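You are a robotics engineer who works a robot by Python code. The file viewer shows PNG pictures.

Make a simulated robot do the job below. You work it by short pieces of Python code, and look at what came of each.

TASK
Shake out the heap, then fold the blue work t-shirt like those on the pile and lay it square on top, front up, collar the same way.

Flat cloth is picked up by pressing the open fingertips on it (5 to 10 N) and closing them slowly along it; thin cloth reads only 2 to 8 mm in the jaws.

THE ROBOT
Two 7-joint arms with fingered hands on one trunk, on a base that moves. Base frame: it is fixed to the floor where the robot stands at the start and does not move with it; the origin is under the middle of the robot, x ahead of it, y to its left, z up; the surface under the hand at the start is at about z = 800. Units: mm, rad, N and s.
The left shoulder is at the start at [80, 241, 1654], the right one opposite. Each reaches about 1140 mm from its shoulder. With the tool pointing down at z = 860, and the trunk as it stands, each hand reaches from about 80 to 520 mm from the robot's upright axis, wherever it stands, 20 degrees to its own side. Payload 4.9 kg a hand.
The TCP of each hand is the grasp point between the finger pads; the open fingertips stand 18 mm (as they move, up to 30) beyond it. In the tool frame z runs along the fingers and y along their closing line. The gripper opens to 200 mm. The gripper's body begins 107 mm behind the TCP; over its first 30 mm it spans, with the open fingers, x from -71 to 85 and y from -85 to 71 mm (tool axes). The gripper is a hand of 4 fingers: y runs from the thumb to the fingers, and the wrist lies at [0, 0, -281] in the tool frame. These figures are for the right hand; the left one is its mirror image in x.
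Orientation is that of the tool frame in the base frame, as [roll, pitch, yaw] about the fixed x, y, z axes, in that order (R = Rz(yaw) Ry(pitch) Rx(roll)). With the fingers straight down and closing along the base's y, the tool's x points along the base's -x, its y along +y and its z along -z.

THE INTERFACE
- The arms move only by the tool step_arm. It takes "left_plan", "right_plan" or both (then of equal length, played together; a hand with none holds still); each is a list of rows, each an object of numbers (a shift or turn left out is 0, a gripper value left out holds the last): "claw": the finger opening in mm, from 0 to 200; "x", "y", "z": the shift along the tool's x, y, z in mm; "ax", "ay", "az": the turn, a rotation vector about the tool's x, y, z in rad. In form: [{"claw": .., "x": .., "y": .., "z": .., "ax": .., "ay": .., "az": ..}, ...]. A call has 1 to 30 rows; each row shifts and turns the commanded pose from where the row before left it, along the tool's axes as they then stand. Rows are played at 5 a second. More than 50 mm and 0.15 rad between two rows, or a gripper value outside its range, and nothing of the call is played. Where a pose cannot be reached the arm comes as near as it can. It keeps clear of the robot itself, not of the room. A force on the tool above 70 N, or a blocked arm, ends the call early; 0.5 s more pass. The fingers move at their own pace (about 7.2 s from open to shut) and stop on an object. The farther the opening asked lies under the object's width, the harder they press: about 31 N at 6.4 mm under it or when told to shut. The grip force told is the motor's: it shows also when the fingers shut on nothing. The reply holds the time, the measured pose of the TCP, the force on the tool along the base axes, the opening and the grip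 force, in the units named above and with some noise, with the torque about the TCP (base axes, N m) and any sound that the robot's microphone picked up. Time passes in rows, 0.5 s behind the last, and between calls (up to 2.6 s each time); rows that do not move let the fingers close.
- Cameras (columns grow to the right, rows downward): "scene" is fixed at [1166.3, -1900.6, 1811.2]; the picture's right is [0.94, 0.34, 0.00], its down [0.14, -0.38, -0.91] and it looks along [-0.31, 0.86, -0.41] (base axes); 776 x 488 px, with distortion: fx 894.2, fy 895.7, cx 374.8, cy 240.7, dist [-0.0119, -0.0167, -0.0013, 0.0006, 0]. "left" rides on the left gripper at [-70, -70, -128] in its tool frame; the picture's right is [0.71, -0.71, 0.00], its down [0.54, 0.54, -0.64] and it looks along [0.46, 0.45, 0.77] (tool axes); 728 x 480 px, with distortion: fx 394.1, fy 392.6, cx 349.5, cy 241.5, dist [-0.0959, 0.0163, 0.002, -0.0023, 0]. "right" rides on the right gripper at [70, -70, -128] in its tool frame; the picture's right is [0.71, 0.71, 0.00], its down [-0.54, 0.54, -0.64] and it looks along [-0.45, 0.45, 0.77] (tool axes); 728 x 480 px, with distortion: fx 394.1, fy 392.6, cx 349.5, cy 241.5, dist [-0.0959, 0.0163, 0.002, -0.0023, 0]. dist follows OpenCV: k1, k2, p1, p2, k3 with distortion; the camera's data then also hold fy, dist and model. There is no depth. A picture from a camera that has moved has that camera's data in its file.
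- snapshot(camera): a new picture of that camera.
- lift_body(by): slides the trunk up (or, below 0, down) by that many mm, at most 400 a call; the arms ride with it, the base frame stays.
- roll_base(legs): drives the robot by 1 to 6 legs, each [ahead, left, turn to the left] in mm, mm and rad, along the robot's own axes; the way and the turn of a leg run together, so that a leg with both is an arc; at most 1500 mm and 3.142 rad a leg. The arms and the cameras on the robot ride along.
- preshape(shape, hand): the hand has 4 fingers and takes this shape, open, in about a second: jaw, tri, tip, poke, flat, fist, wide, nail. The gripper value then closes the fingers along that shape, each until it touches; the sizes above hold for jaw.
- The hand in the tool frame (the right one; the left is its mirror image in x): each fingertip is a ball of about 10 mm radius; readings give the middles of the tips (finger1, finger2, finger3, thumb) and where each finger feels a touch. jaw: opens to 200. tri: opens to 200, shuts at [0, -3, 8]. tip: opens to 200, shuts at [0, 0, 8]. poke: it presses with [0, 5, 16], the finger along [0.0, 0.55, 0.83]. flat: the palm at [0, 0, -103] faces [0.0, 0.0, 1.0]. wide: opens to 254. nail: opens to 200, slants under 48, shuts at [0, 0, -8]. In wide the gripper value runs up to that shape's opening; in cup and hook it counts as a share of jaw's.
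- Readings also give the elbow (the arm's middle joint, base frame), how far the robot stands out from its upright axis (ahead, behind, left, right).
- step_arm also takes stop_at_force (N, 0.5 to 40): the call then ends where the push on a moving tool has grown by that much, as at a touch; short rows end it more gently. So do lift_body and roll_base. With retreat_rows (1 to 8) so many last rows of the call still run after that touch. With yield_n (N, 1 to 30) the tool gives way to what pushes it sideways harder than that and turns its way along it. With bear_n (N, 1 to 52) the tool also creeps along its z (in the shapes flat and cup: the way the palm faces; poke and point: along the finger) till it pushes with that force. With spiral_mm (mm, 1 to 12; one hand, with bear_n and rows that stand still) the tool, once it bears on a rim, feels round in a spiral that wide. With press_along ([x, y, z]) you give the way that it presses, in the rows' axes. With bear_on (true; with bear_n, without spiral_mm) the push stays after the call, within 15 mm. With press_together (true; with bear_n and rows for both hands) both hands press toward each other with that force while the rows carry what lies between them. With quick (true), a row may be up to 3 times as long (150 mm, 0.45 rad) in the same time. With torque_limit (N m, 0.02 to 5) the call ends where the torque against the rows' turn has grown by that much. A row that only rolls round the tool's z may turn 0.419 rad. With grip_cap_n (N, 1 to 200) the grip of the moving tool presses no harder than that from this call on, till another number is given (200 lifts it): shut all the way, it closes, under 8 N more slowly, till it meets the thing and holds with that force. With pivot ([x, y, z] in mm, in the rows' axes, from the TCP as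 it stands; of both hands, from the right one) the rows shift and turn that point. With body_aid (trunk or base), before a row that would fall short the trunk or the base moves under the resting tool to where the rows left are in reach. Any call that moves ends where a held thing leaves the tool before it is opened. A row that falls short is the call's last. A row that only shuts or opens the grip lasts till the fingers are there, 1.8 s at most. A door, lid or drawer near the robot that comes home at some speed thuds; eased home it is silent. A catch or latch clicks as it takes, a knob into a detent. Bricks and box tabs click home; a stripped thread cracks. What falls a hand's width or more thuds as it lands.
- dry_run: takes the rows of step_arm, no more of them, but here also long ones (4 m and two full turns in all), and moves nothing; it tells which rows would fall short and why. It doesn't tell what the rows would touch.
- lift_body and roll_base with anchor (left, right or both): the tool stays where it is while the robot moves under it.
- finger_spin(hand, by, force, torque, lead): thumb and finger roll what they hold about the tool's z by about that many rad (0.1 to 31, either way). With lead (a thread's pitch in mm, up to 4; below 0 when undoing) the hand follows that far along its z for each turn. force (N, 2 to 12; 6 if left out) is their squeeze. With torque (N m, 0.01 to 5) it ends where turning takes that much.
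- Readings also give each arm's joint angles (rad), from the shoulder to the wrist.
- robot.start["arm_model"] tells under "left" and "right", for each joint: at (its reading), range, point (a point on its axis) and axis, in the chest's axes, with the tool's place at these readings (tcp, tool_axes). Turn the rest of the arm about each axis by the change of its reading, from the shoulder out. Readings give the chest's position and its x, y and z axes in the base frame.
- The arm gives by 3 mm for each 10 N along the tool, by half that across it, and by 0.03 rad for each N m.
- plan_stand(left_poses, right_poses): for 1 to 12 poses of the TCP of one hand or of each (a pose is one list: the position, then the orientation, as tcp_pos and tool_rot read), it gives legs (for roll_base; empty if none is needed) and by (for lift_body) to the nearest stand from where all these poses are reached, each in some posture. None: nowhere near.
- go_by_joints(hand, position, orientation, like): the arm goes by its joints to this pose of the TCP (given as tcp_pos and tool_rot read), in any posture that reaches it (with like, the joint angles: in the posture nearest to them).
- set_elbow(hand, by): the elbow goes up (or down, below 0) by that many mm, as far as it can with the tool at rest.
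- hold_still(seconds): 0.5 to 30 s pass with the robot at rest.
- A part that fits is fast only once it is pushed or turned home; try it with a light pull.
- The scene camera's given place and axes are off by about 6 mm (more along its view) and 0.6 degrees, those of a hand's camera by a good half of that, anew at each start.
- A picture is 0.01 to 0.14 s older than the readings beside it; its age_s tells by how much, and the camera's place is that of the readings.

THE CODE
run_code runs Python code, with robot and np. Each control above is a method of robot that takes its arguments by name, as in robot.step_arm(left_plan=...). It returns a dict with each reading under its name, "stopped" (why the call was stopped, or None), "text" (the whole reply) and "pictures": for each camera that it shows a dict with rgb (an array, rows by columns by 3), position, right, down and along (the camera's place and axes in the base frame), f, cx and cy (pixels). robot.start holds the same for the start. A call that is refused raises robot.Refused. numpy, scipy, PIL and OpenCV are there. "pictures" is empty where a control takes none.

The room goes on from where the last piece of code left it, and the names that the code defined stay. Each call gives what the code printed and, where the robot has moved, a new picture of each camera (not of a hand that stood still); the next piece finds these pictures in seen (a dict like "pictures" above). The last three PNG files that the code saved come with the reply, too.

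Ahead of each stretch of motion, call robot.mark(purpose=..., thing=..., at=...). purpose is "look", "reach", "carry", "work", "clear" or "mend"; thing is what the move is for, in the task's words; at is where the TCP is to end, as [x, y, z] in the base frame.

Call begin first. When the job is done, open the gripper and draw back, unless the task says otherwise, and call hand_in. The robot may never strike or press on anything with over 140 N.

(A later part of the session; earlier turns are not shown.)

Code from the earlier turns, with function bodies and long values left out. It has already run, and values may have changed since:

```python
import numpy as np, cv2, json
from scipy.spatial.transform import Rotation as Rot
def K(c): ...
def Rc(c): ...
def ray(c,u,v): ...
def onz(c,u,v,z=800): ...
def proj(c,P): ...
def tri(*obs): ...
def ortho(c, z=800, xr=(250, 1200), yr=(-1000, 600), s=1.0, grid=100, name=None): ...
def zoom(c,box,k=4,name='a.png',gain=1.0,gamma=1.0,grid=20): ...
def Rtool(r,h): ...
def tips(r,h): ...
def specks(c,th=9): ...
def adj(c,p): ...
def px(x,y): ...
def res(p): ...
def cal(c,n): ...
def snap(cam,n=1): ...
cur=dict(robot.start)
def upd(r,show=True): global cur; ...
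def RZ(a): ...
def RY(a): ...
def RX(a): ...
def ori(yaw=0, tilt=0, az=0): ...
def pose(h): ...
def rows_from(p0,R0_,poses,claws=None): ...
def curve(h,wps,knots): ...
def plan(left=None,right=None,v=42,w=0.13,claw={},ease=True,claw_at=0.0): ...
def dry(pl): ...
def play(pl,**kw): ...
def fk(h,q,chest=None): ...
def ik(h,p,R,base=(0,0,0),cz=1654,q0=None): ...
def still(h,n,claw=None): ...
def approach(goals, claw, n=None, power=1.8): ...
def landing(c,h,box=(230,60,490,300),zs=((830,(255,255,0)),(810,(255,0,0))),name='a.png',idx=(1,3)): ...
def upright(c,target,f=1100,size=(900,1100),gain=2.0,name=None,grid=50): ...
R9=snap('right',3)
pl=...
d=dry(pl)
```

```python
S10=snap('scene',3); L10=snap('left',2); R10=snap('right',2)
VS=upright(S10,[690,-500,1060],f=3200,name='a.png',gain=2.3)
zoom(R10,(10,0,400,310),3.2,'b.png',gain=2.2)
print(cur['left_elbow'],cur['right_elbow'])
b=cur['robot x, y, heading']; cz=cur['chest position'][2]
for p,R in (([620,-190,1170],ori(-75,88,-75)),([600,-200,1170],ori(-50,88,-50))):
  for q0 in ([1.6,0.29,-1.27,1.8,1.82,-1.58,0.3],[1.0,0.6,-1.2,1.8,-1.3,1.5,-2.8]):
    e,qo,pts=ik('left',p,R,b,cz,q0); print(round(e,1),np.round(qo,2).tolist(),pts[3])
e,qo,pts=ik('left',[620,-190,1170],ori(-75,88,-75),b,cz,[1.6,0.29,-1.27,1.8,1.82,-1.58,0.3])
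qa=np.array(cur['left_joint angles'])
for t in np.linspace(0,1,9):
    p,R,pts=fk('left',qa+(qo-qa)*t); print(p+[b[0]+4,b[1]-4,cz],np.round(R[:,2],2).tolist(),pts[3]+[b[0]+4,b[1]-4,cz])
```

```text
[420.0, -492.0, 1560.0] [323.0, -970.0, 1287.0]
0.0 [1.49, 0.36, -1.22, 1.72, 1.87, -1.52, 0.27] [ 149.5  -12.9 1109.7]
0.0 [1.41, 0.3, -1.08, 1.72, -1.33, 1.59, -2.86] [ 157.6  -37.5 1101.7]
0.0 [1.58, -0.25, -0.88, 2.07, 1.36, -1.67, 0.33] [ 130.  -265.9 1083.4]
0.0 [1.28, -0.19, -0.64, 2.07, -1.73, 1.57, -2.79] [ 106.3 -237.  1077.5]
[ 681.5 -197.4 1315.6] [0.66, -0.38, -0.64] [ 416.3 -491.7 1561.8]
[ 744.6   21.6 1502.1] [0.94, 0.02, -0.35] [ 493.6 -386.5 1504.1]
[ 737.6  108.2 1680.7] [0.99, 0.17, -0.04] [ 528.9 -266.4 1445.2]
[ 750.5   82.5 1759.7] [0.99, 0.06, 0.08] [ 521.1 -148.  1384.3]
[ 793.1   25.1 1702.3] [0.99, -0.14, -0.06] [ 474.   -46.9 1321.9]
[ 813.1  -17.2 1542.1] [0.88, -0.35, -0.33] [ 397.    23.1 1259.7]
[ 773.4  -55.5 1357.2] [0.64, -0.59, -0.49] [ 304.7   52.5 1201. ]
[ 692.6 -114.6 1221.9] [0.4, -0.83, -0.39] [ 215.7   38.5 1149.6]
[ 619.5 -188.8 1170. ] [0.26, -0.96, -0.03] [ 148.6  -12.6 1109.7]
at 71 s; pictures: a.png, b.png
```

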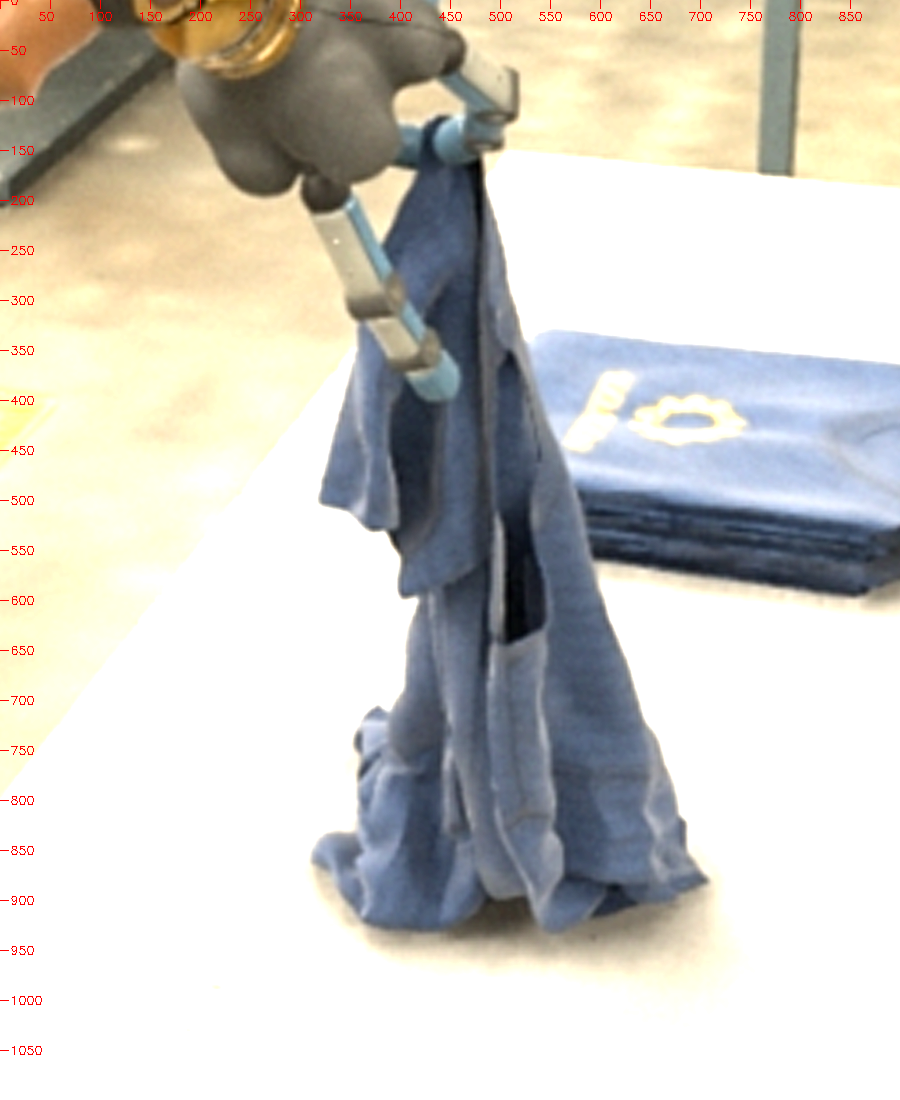

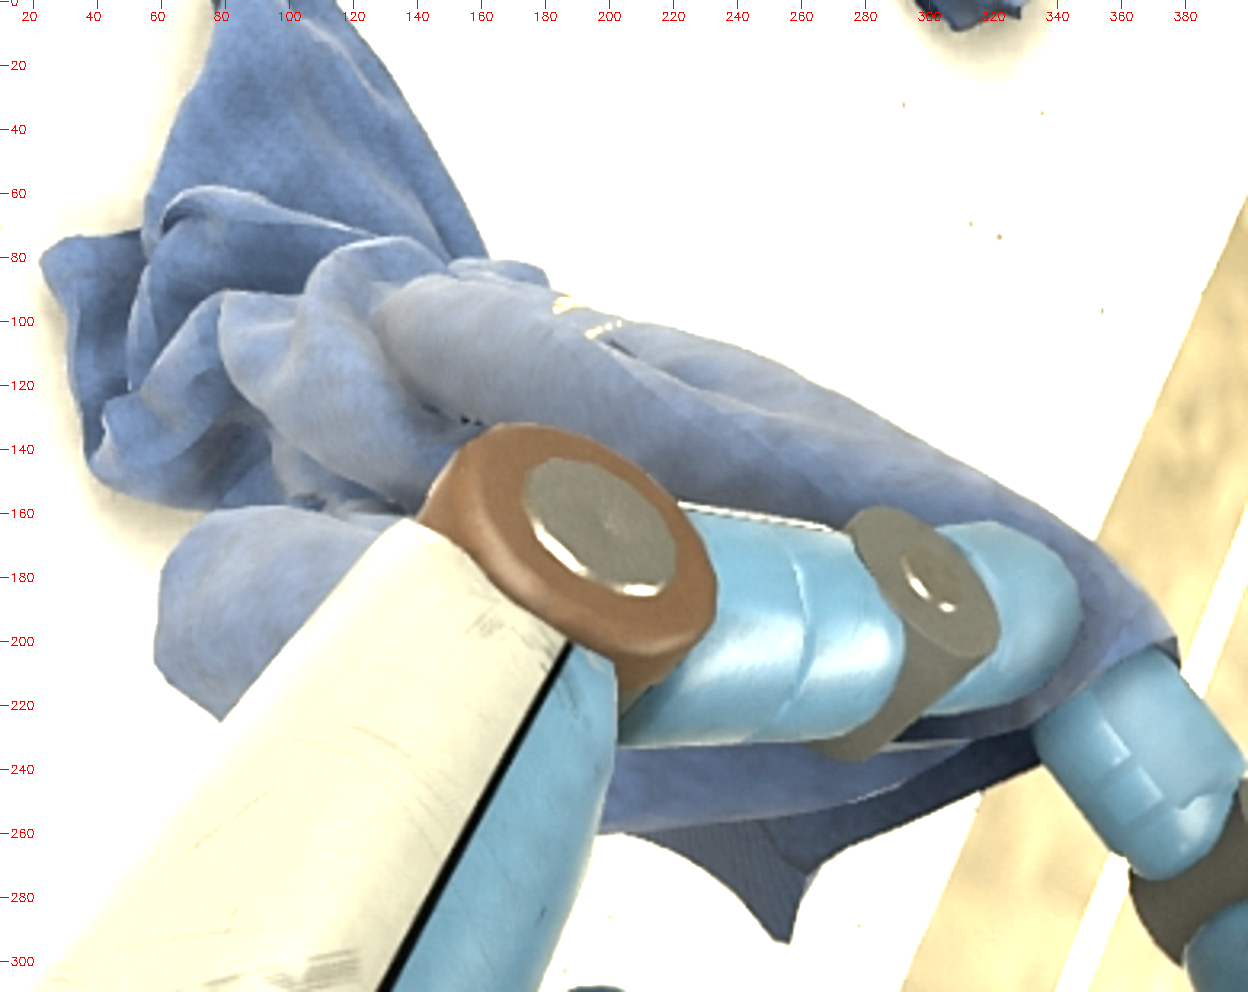

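```python
def eul(R): return [float(a) for a in Rot.from_matrix(R).as_euler('xyz')]
pL=[610,-170,1150]; RLv=ori(-72,85,-72)
e,qo,pts=ik('left',pL,RLv,b,cz,[1.6,0.29,-1.27,1.8,1.82,-1.58,0.3]); print(e,np.round(qo,2).tolist())
robot.mark(purpose="reach",thing="blue work t-shirt (second shoulder)",at=pL)
try:
    r=upd(robot.go_by_joints(hand='left',position=pL,orientation=eul(RLv),like=[float(x) for x in qo])); print(r['text'][-400:])
except robot.Refused as ex: print('refused',ex)
```

```text
0.00011495167413942556 [1.59, 0.33, -1.25, 1.74, 1.79, -1.55, 0.27]
t 83.8 stopped: None base [17.1, -421.4, -0.002] chest z 1523.3
  left [609.8, -170.0, 1149.6] [3.135, 1.48, 1.881] F [0.4, -1.3, 0.6] open 59.5 grip 0.1 q [1.625, 0.96, -1.881, 1.772, 2.459, -0.955, -0.101]
  right [690.3, -517.6, 1290.1] [2.697, -0.873, 1.866] F [-2.4, 0.8, -1.3] open 20.2 grip 31.2 q [1.038, 0.991, -1.279, 1.991, 1.587, -1.197, 0.688]
116.1, 0.1, 5.9], [0.1, -10.0, 3.0]]
right_joint angles: [1.038, 0.991, -1.279, 1.991, 1.587, -1.197, 0.688]
right_elbow: [324.0, -970.0, 1289.0]
trunk travel left (down, up): [-542.0, 298.0]
robot x, y, heading: [17.1, -421.4, -0.002]
stands out: [730.0, 300.0, 690.0, 640.0]
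chest position: [24.1, -419.3, 1523.3]
chest axes: [[1.0, -0.0034, -0.0036], [0.0034, 1.0, -0.0005], [0.0036, 0.0005, 1.0]]
at 84 s; pictures: scene, left
```

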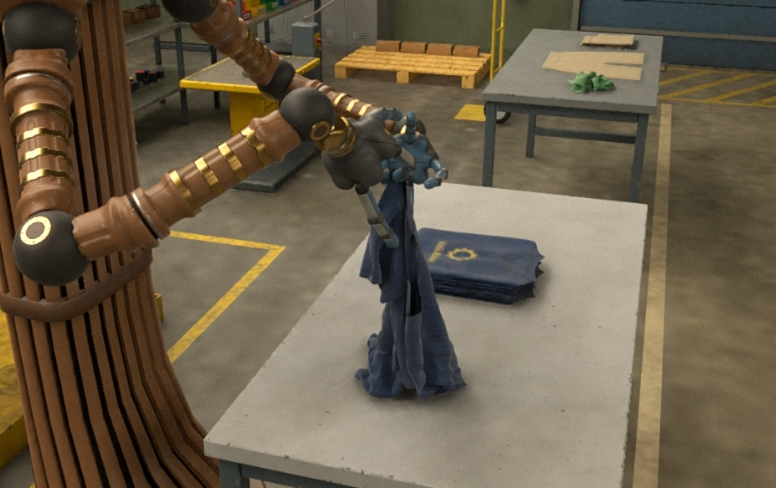

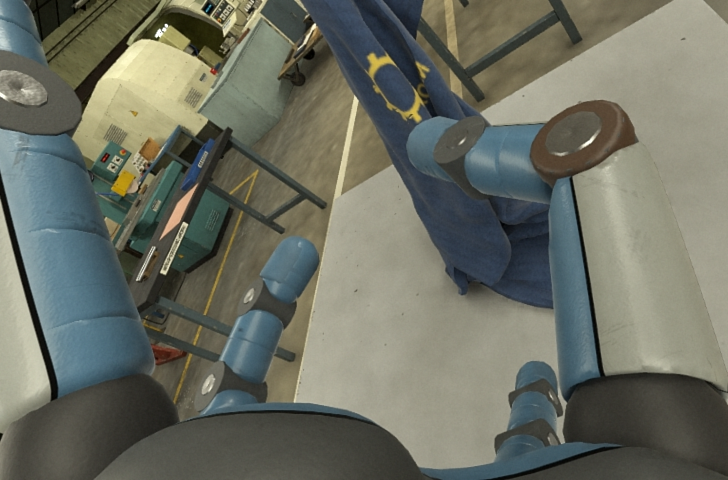

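```python
wr=[([690,-490,1400],ori(-35,40,55)),([680,-460,1490],ori(20,42,25)),([670,-450,1560],ori(68,55,-5))]
q=cur['right_joint angles']
for p,R in wr:
    e,q,pts=ik('right',p,R,b,cz,q); print(round(e,1),np.round(q,2).tolist(),pts[3])
pl=plan(right=wr,v=25,w=0.115); d=dry(pl)
if 'every row is in reach' in d['text']:
    robot.mark(purpose="work",thing="blue work t-shirt (lift it clear to shake it out)",at=[670,-450,1560])
    r=play(pl)
```

```text
0.0 [0.87, 1.38, -1.22, 2.1, 1.42, -1.29, 0.22] [ 408.4 -975.7 1453.2]
0.0 [0.77, 1.75, -1.23, 2.19, 1.29, -1.36, -0.42] [ 435.4 -939.4 1617.6]
0.0 [0.6, 2.13, -1.36, 2.21, 1.2, -1.57, -1.05] [ 423.5 -841.4 1772. ]
31 rows: every row is in reach
right fingertips at the last pose, as now bent (base frame): [[643.0, -560.0, 1523.0], [667.0, -449.0, 1550.0], [706.0, -346.0, 1586.0], [677.0, -457.0, 1564.0]]
t 92.1 stopped: None base [17.1, -421.4, -0.002] chest z 1523.7
  left [610.0, -169.1, 1149.6] [3.14, 1.48, 1.885] F [0.9, -1.0, -0.7] open 59.5 grip 0.1 q [1.625, 0.96, -1.881, 1.772, 2.459, -0.953, -0.101]
  right [669.3, -452.2, 1560.4] [-2.203, 0.243, -1.834] F [0.5, 1.8, -0.9] open 20.0 grip 31.0 q [0.571, 1.977, -1.26, 2.236, 1.131, -1.752, -1.115]
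at 92 s; pictures: scene, right
```

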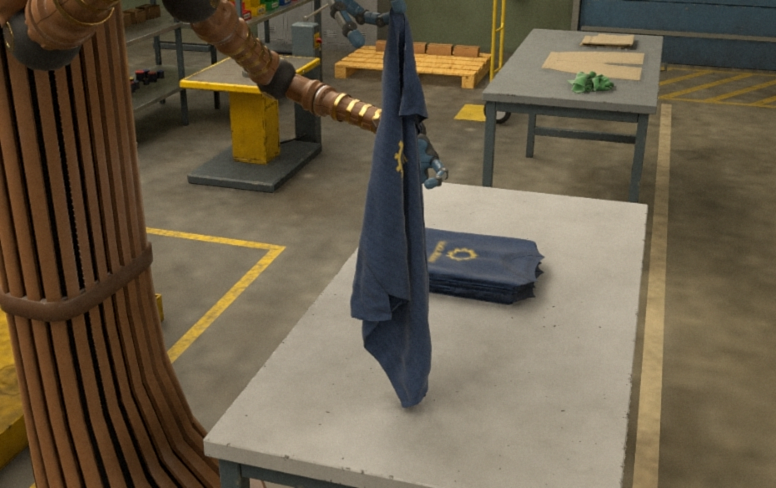

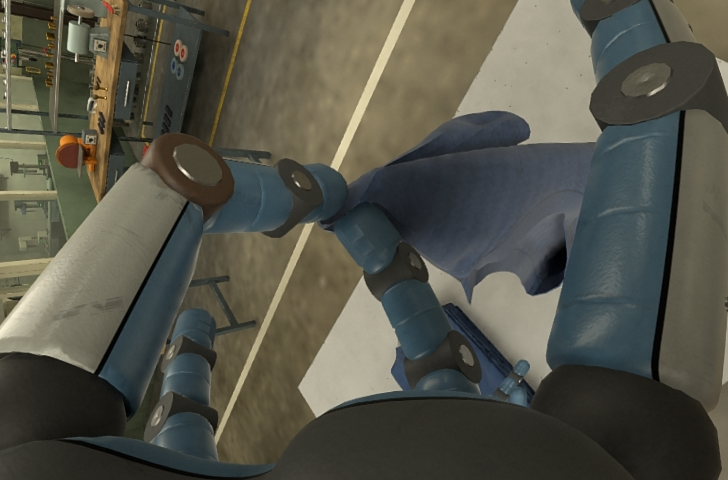

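```python
L11=snap('left',3); S11=snap('scene',3); R11=snap('right',2)
VL=upright(L11,[670,-420,1120],f=1100,name='a.png',gain=2.3)
VS=upright(S11,[670,-450,1180],f=2300,name='b.png',gain=2.3)
zoom(R11,(330,90,620,330),4,'c.png',gain=2.2);
```

```text
at 93 s; pictures: a.png, b.png, c.png
```

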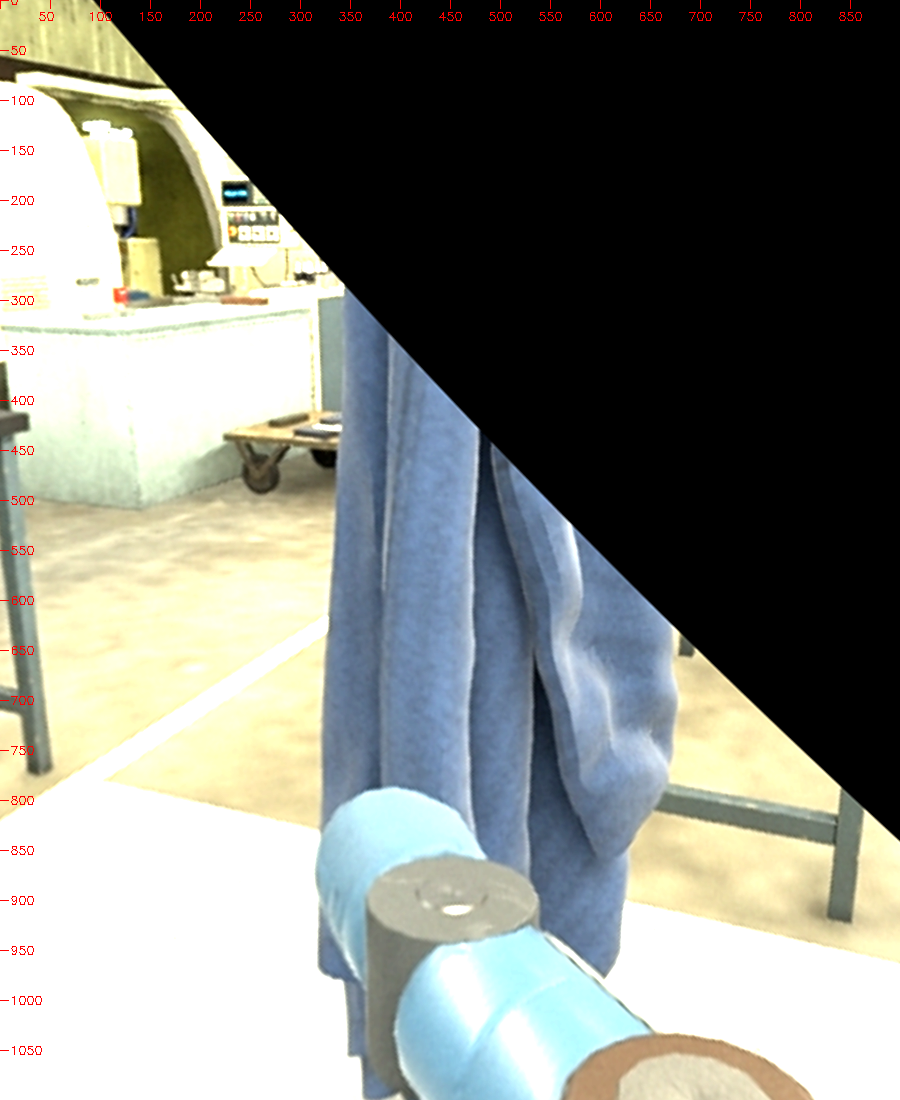

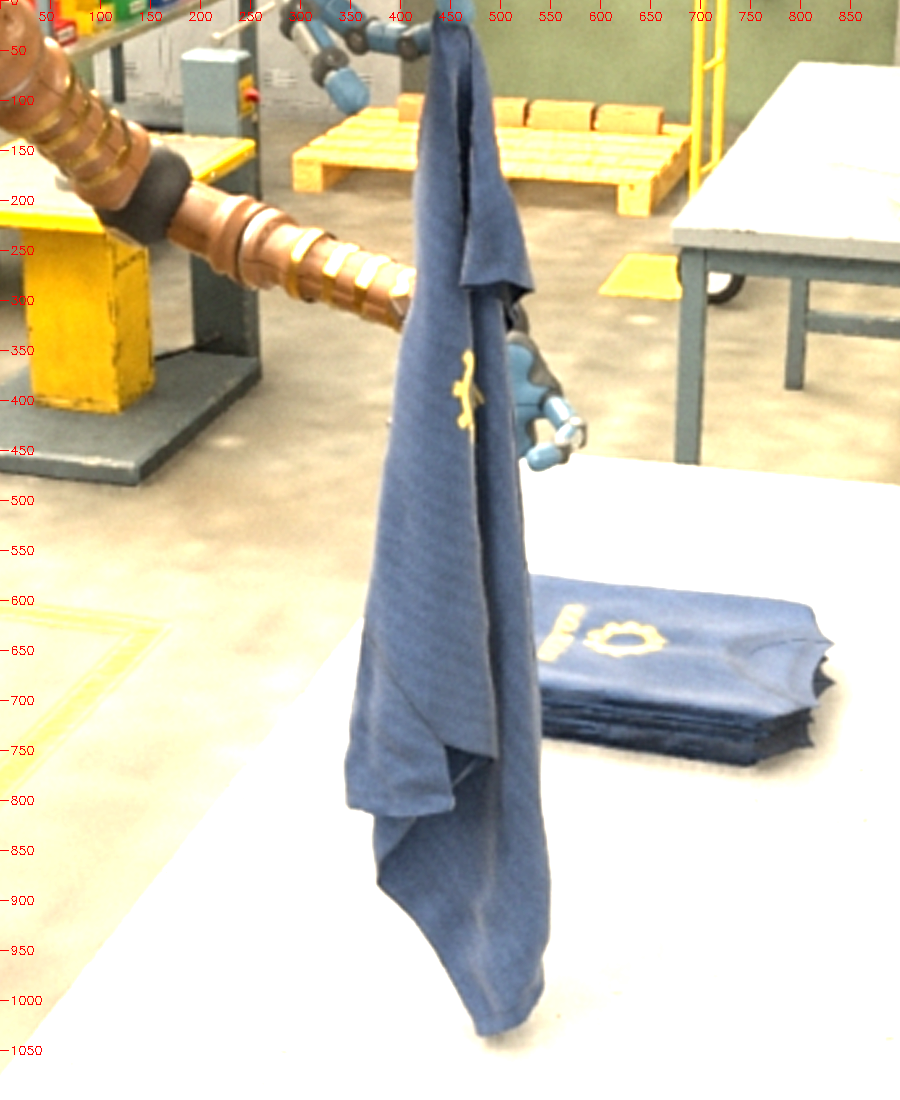

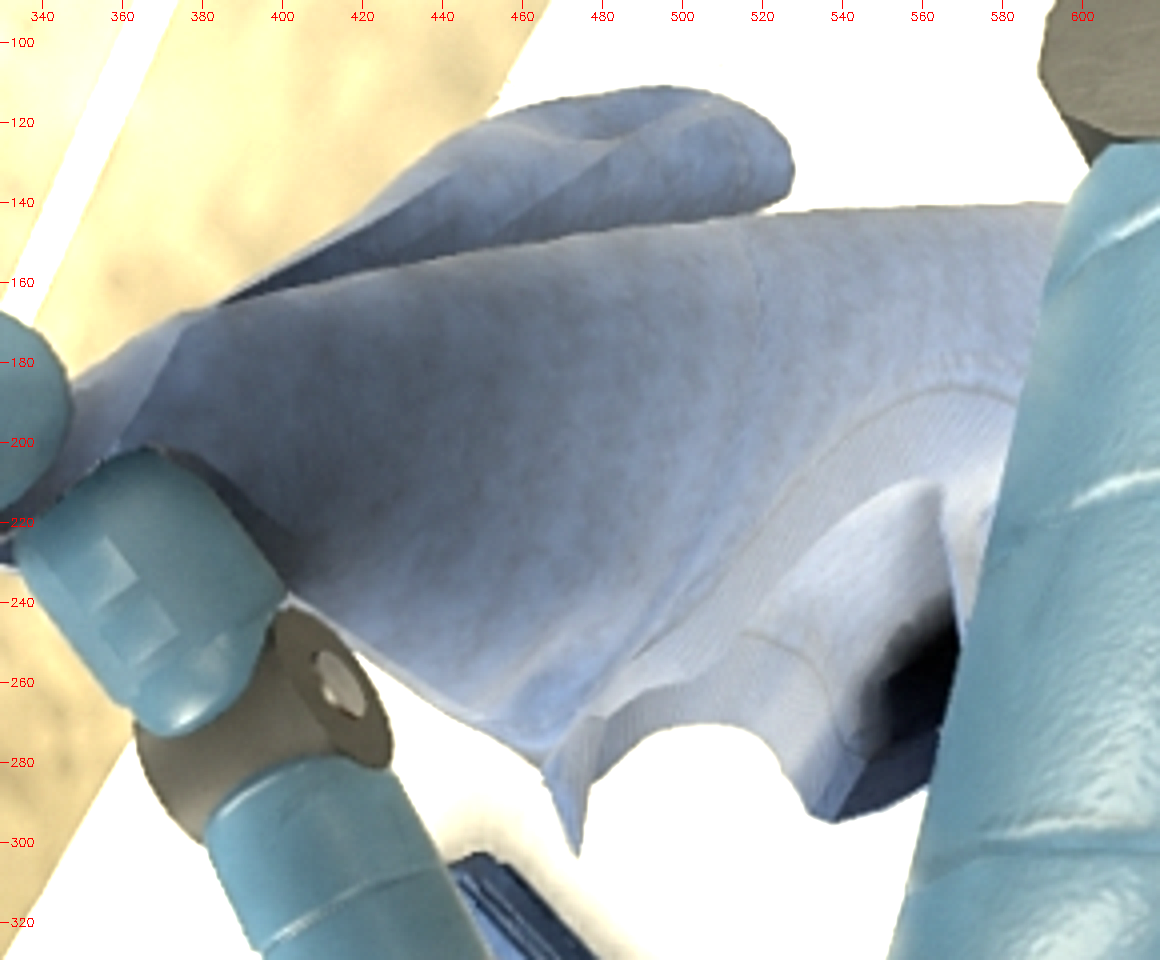

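```python
for n,uv,zs in (('L neck',(474,302),(1430,1450,1470)),('R neck',(537,294),(1270,1300,1330)),('front collar',(565,210),(1330,1360))):
    print(n,[onz(R11,*uv,z) for z in zs])
for uv in ((610,857),(675,700),(575,530),(495,450)):
    o,d=ray(VL,*uv); print(uv,[o+d*(y-o[1])/d[1] for y in(-380,-420,-460)])
```

```text
L neck [array([ 639.9, -392.7, 1430. ]), array([ 635., -404., 1450.]), array([ 630.1, -415.3, 1470. ])]
R neck [array([ 636.5, -362.8, 1270. ]), array([ 632.3, -375.2, 1300. ]), array([ 628.2, -387.6, 1330. ])]
front collar [array([ 657.7, -457.3, 1330. ]), array([ 651. , -463.6, 1360. ])]
(610, 857) [array([ 593.8, -380. , 1037. ]), array([ 605.4, -420. , 1011.6]), array([ 617. , -460. ,  986.3])]
(675, 700) [array([ 575.9, -380. , 1095.1]), array([ 585.2, -420. , 1077.4]), array([ 594.4, -460. , 1059.7])]
(575, 530) [array([ 609.2, -380. , 1144.2]), array([ 622.8, -420. , 1132.9]), array([ 636.5, -460. , 1121.7])]
(495, 450) [array([ 635.7, -380. , 1166.4]), array([ 652.8, -420. , 1158.1]), array([ 669.9, -460. , 1149.7])]
at 93 s; pictures: none, as the robot has not moved
```

```python
RLv=ori(-85,86,-85)
pl=plan(left=[([598,-275,1200],RLv)],claw={'left':44},v=25); d=dry(pl)
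robot.mark(purpose="reach",thing="blue work t-shirt (second shoulder)",at=[620,-385,1180])
r=play(pl)
L12=snap('left',3)
VL2=upright(L12,[625,-390,1170],f=800,name='a.png',gain=2.3)
```

```text
7 rows: every row is in reach
left fingertips at the last pose, as now bent (base frame): [[598.0, -273.0, 1346.0], [638.0, -280.0, 1200.0], [596.0, -253.0, 1056.0], [559.0, -287.0, 1200.0]]
t 94.9 stopped: None base [17.1, -421.4, -0.002] chest z 1524.1
  left [597.6, -274.7, 1201.0] [3.114, 1.501, 1.628] F [0.4, -2.1, 0.6] open 44.2 grip 0.0 q [1.419, 0.997, -1.831, 1.843, 2.478, -0.956, -0.031]
  right [669.0, -452.3, 1560.4] [-2.203, 0.243, -1.834] F [-0.1, 3.2, -0.8] open 20.0 grip 30.5 q [0.569, 1.979, -1.26, 2.238, 1.131, -1.752, -1.112]
at 95 s; pictures: scene, left, a.png
```

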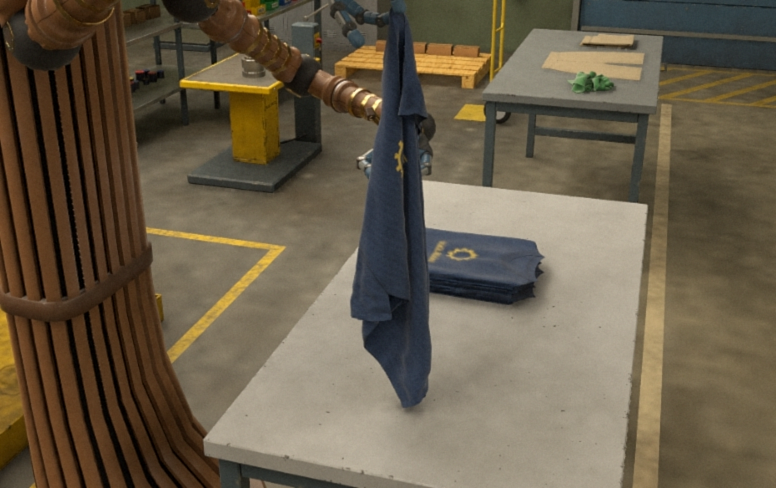

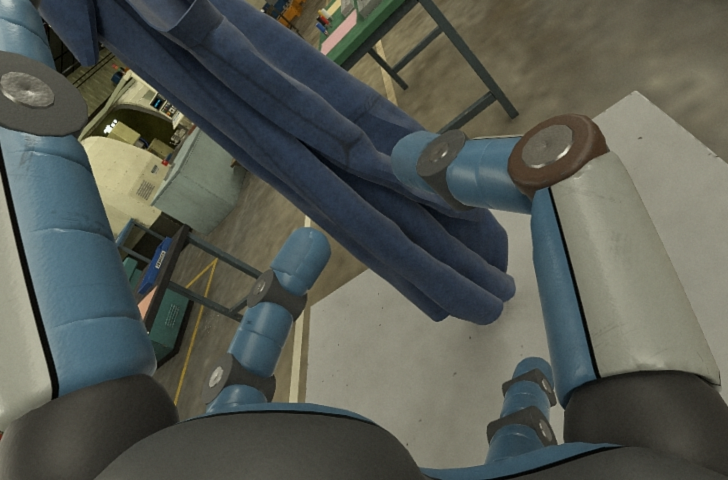

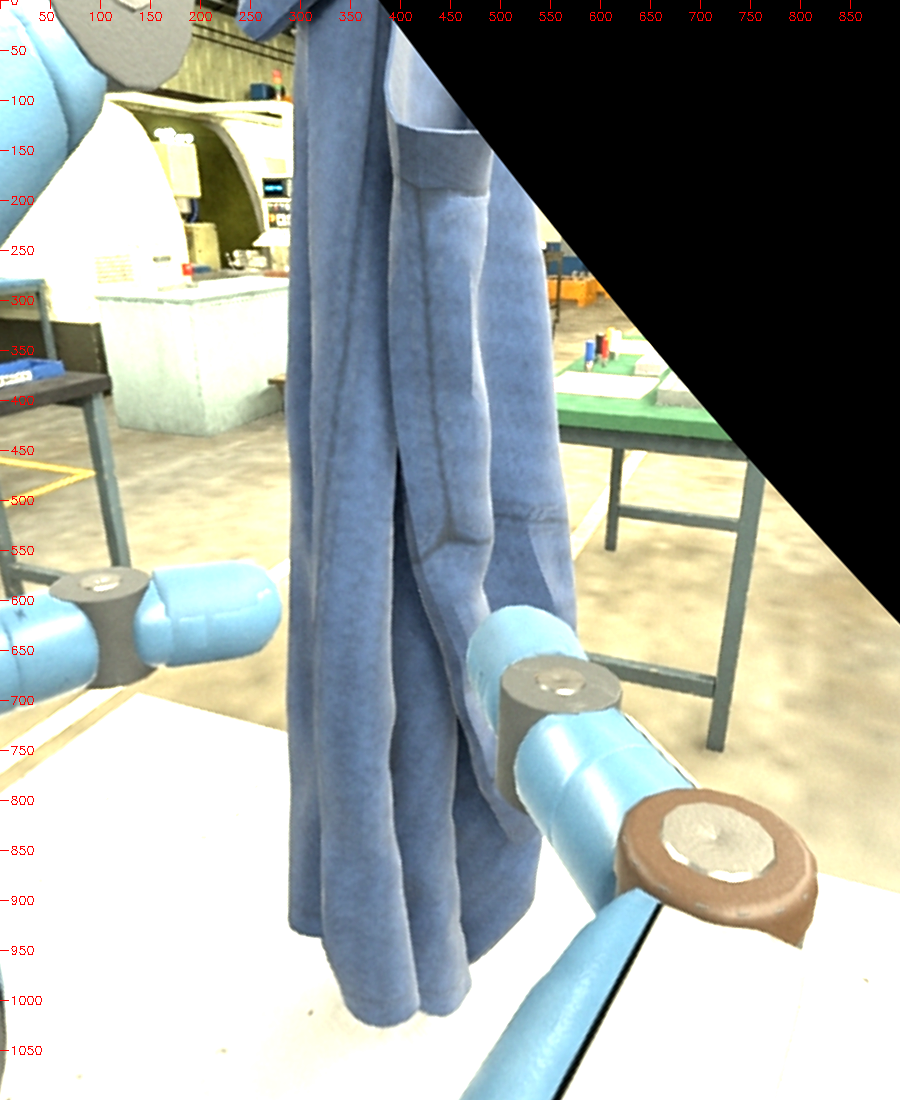

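```python
R12=snap('right',2)
print('neck',tri((VL2,412,128),(R12,537,294)))
print('rib seam',tri((VL2,415,188),(R12,545,279)))
o,d=ray(VL2,450,540); print([o+d*(y-o[1])/d[1] for y in(-360,-375,-390,-405)],o)
print('edge',tri((VL2,412,560),(VL,500,480)), 'cuff',tri((VL2,520,838),(VL,605,857)))
zoom(R12,(440,180,620,330),6,'c.png',gain=2.0);
```

```text
neck (array([ 631.1, -375.5, 1299.8]), [1.3, 1.3])
rib seam (array([ 636.9, -386.7, 1285.4]), [1.9, 1.9])
[array([ 611. , -360. , 1187.2]), array([ 618. , -375. , 1180.5]), array([ 625. , -390. , 1173.8]), array([ 632., -405., 1167.])] [ 516.9 -157.5 1278. ]
edge (array([ 652.7, -418.7, 1148.7]), [2.5, 2.5]) cuff (array([ 619. , -460.6,  985.3]), [0.3, 0.3])
at 95 s; pictures: c.png
```

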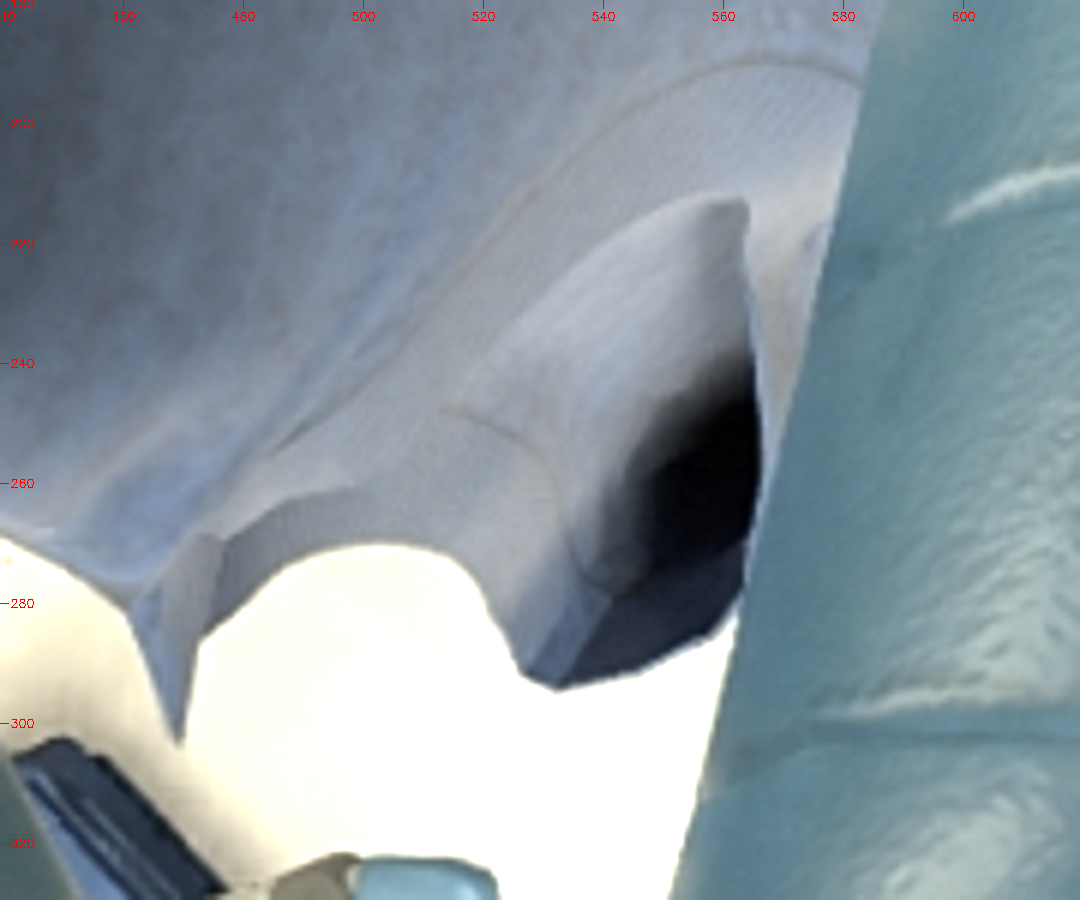

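```python
RLg=ori(-78,88,-78)
r=play(plan(left=[([623,-360,1170],RLg)],claw={'left':36},v=22))
L13=snap('left',3)
VL3=upright(L13,[633,-408,1167],f=800,size=(900,900),name='a.png',gain=2.3)
```

```text
t 96.6 stopped: None base [17.1, -421.4, -0.002] chest z 1523.2
  left [623.5, -361.1, 1169.9] [-3.006, 1.541, 1.915] F [0.0, -2.3, 1.5] open 36.0 grip 0.2 q [1.34, 0.874, -1.88, 1.857, 2.396, -0.712, -0.033]
  right [669.1, -452.7, 1560.4] [-2.203, 0.243, -1.834] F [-0.9, 2.8, -0.5] open 20.0 grip 31.5 q [0.569, 1.979, -1.258, 2.236, 1.133, -1.754, -1.114]
at 97 s; pictures: scene, left, a.png
```

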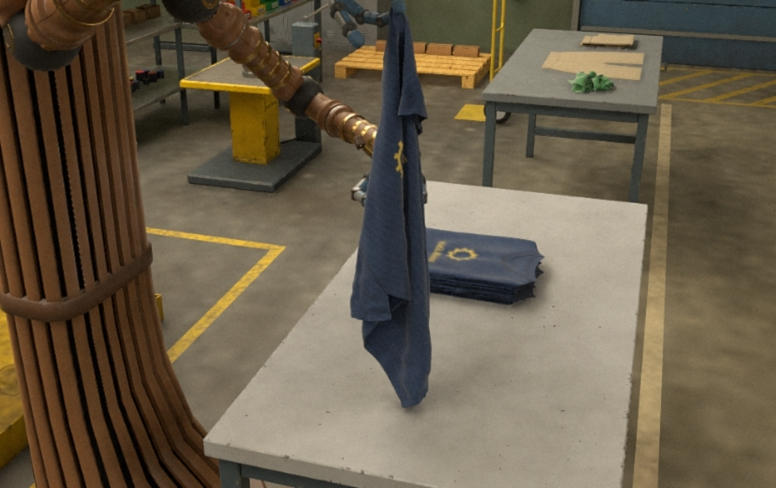

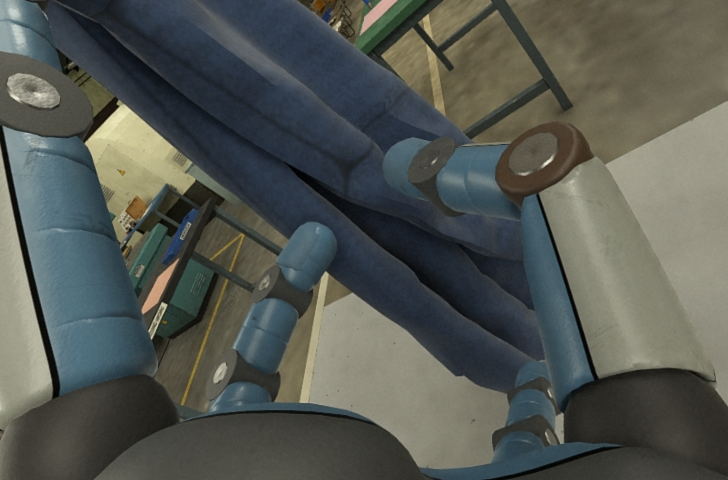

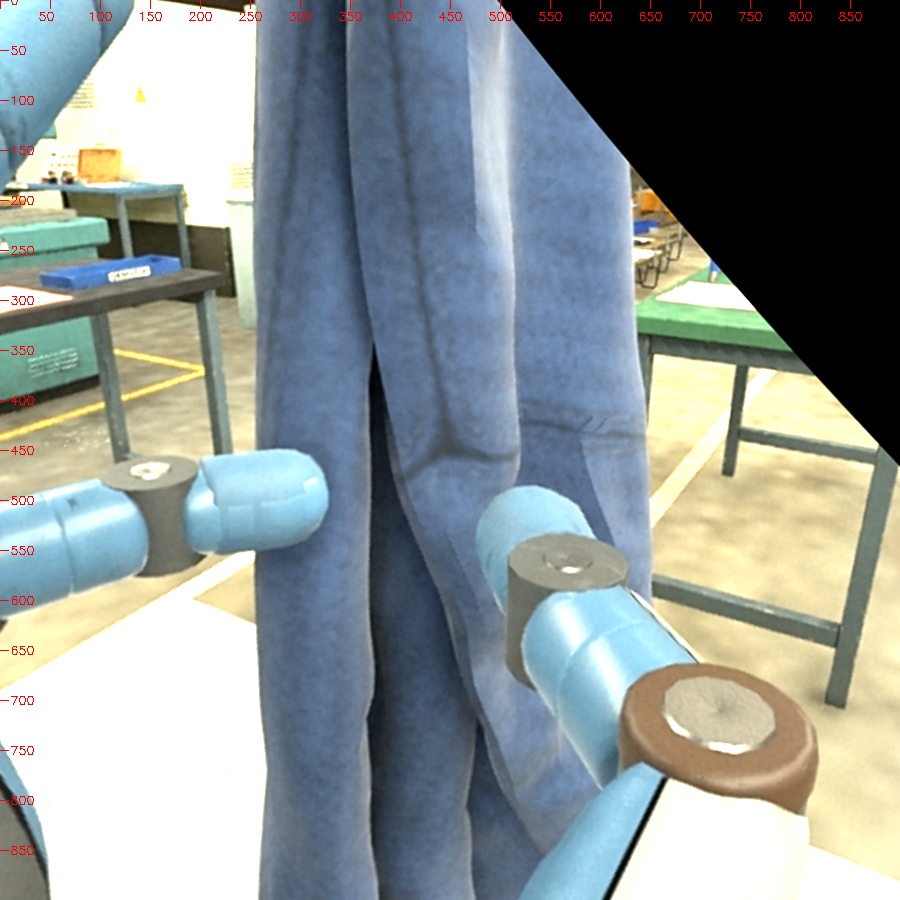

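```python
RLg2=ori(-78,88,-78)@RZ(-24)
pl=plan(left=[([627,-390,1172],RLg2),([632,-417,1173],RLg2)],claw={'left':30},v=10,w=0.1); d=dry(pl)
r=play(pl)
L14=snap('left',2)
VL3=upright(L14,pose('left')[0],f=800,size=(900,900),name='a.png',gain=2.3); print(tips(cur,'left'))
```

```text
9 rows: every row is in reach
left fingertips at the last pose, as now bent (base frame): [[687.0, -400.0, 1304.0], [658.0, -419.0, 1161.0], [570.0, -412.0, 1040.0], [608.0, -430.0, 1184.0]]
t 98.8 stopped: None base [17.1, -421.4, -0.002] chest z 1523.7
  left [631.6, -416.8, 1173.2] [-1.658, 1.152, -3.009] F [0.6, -0.6, -2.2] open 29.5 grip 0.1 q [1.213, 0.902, -1.894, 1.868, 2.436, -0.564, 0.363]
  right [669.2, -452.8, 1560.3] [-2.203, 0.243, -1.834] F [0.1, 1.4, -0.8] open 20.0 grip 30.8 q [0.569, 1.979, -1.26, 2.236, 1.133, -1.754, -1.112]
[[ 686.6 -400.7 1302.5]
 [ 655.3 -419.7 1163. ]
 [ 569.9 -411.7 1040.7]
 [ 611.  -429.3 1183. ]]
at 99 s; pictures: scene, left, a.png
```

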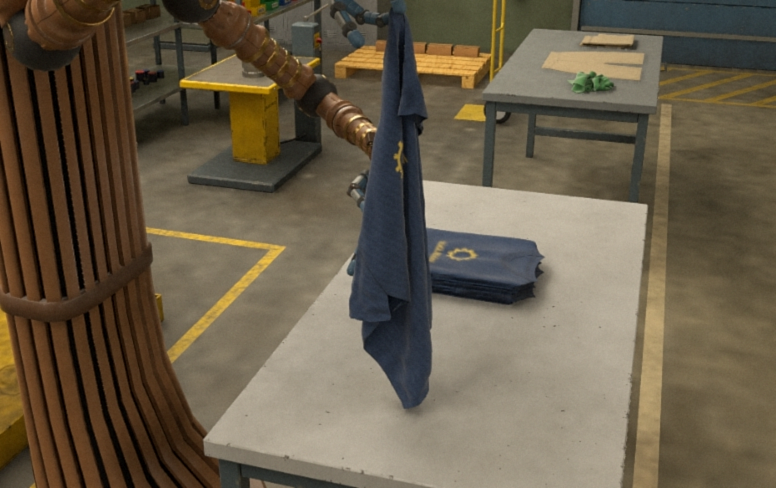

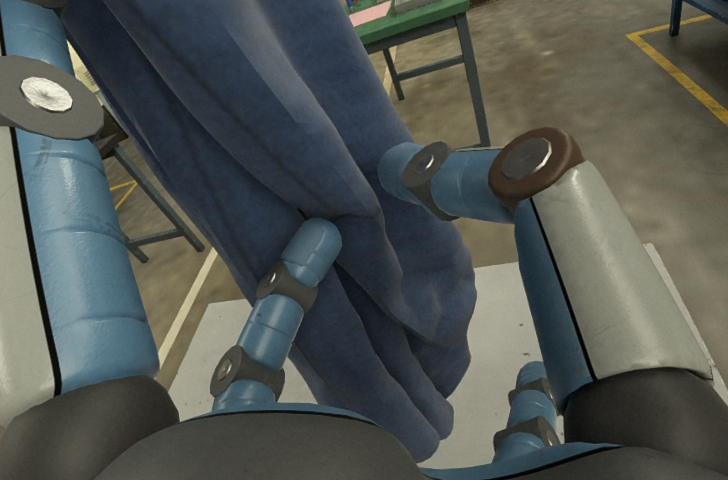

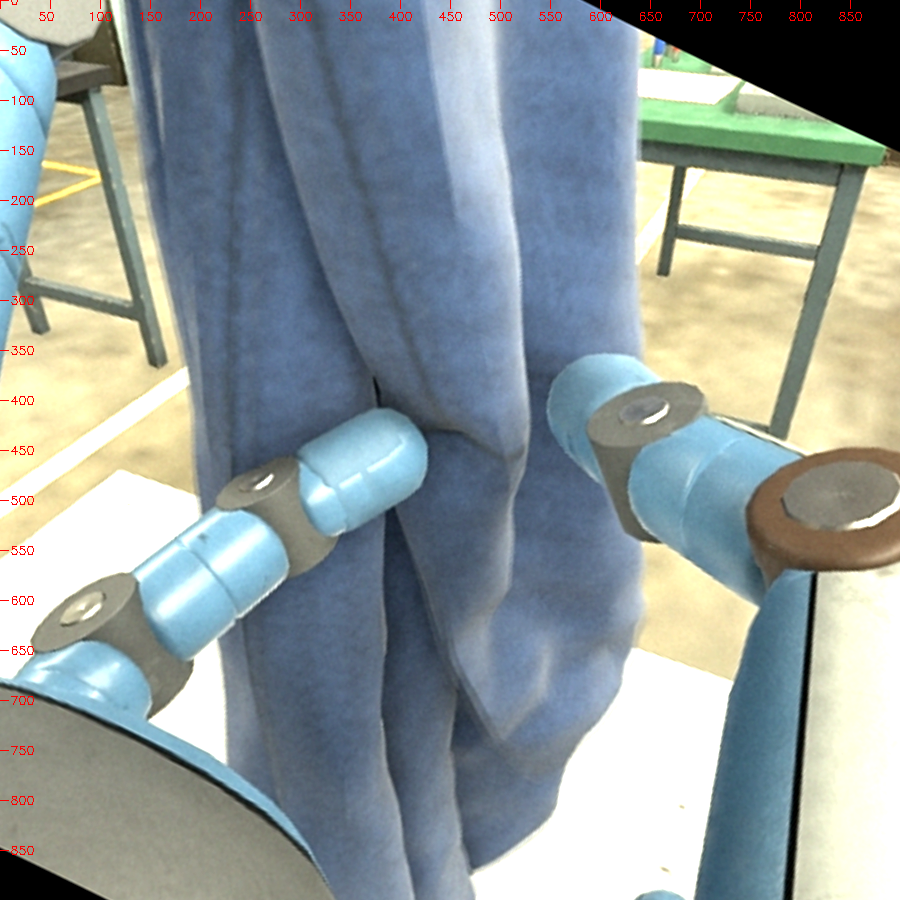

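```python
robot.mark(purpose="work",thing="blue work t-shirt (pinch the second shoulder)",at=[630,-423,1173])
r=upd(robot.step_arm(left_plan=[dict(z=4,y=-1,claw=24),dict(z=3,y=-1,claw=16),dict(claw=8),dict(claw=0),dict(claw=0)]))
print(cur['left_fingertips'])
L14=snap('left',1)
VL3=upright(L14,pose('left')[0],f=800,size=(900,900),name='a.png',gain=2.3)
```

```text
t 101.6 stopped: None base [17.1, -421.4, -0.002] chest z 1523.7
  left [631.5, -423.5, 1173.5] [-1.658, 1.152, -3.009] F [0.7, -2.6, 0.0] open 14.2 grip 31.3 q [1.201, 0.901, -1.892, 1.871, 2.429, -0.552, 0.37]
  right [669.2, -452.8, 1560.3] [-2.203, 0.243, -1.834] F [0.0, 1.4, -1.0] open 20.0 grip 31.4 q [0.569, 1.979, -1.26, 2.236, 1.133, -1.754, -1.112]
[[-123.9, -0.1, 1.7], [0.1, 8.7, 4.5], [129.0, 0.5, -0.7], [0.2, -10.1, 4.2]]
at 102 s; pictures: scene, left, a.png
```

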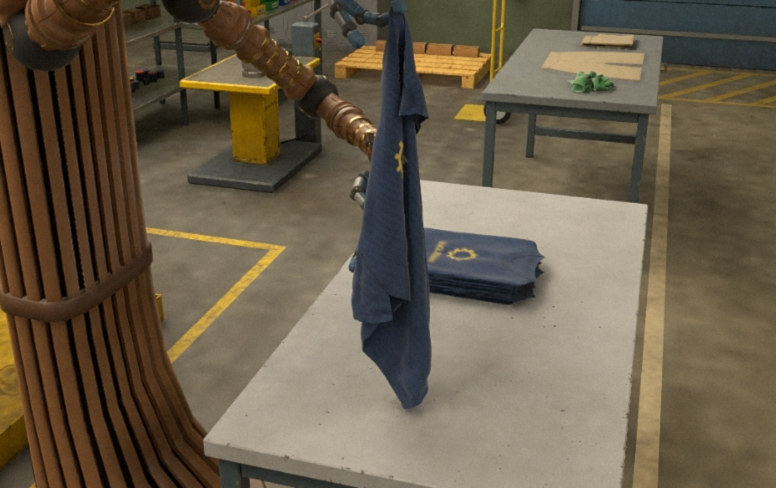

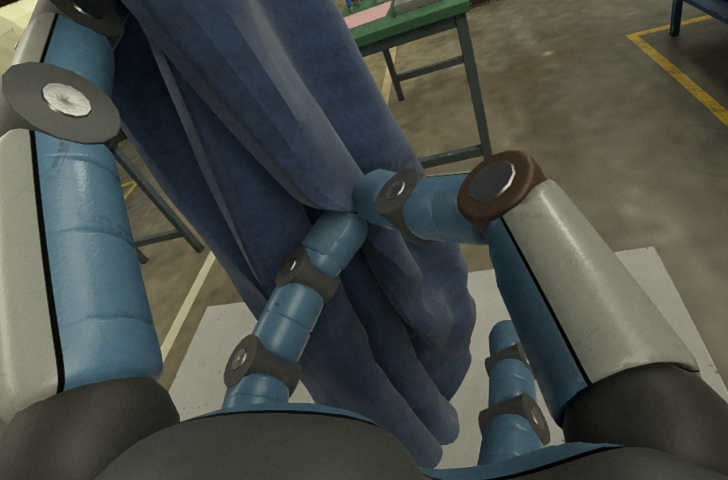

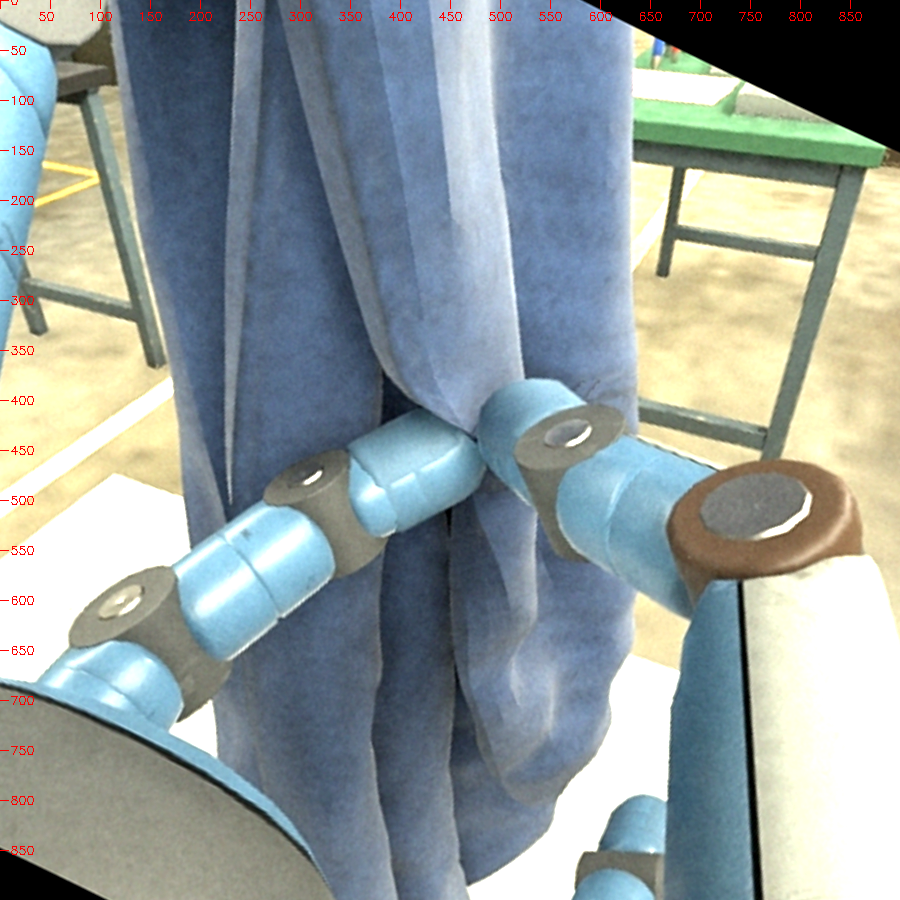

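```python
robot.mark(purpose="work",thing="blue work t-shirt (spread it by the shoulders)",at=[628,-350,1205])
r=play(plan(left=[([628,-350,1205],None)],v=14))
L14=snap('left',1)
VL3=upright(L14,pose('left')[0],f=800,size=(900,900),name='a.png',gain=2.3)
```

```text
t 104.3 stopped: None base [17.1, -421.4, -0.002] chest z 1523.6
  left [627.9, -350.1, 1205.5] [-1.658, 1.152, -3.009] F [1.0, -2.9, -1.3] open 14.2 grip 31.1 q [1.337, 0.937, -1.85, 1.909, 2.416, -0.684, 0.436]
  right [669.1, -452.4, 1560.4] [-2.203, 0.243, -1.834] F [0.3, 1.5, -0.4] open 20.0 grip 31.2 q [0.569, 1.979, -1.26, 2.236, 1.133, -1.752, -1.114]
at 105 s; pictures: scene, left, a.png
```

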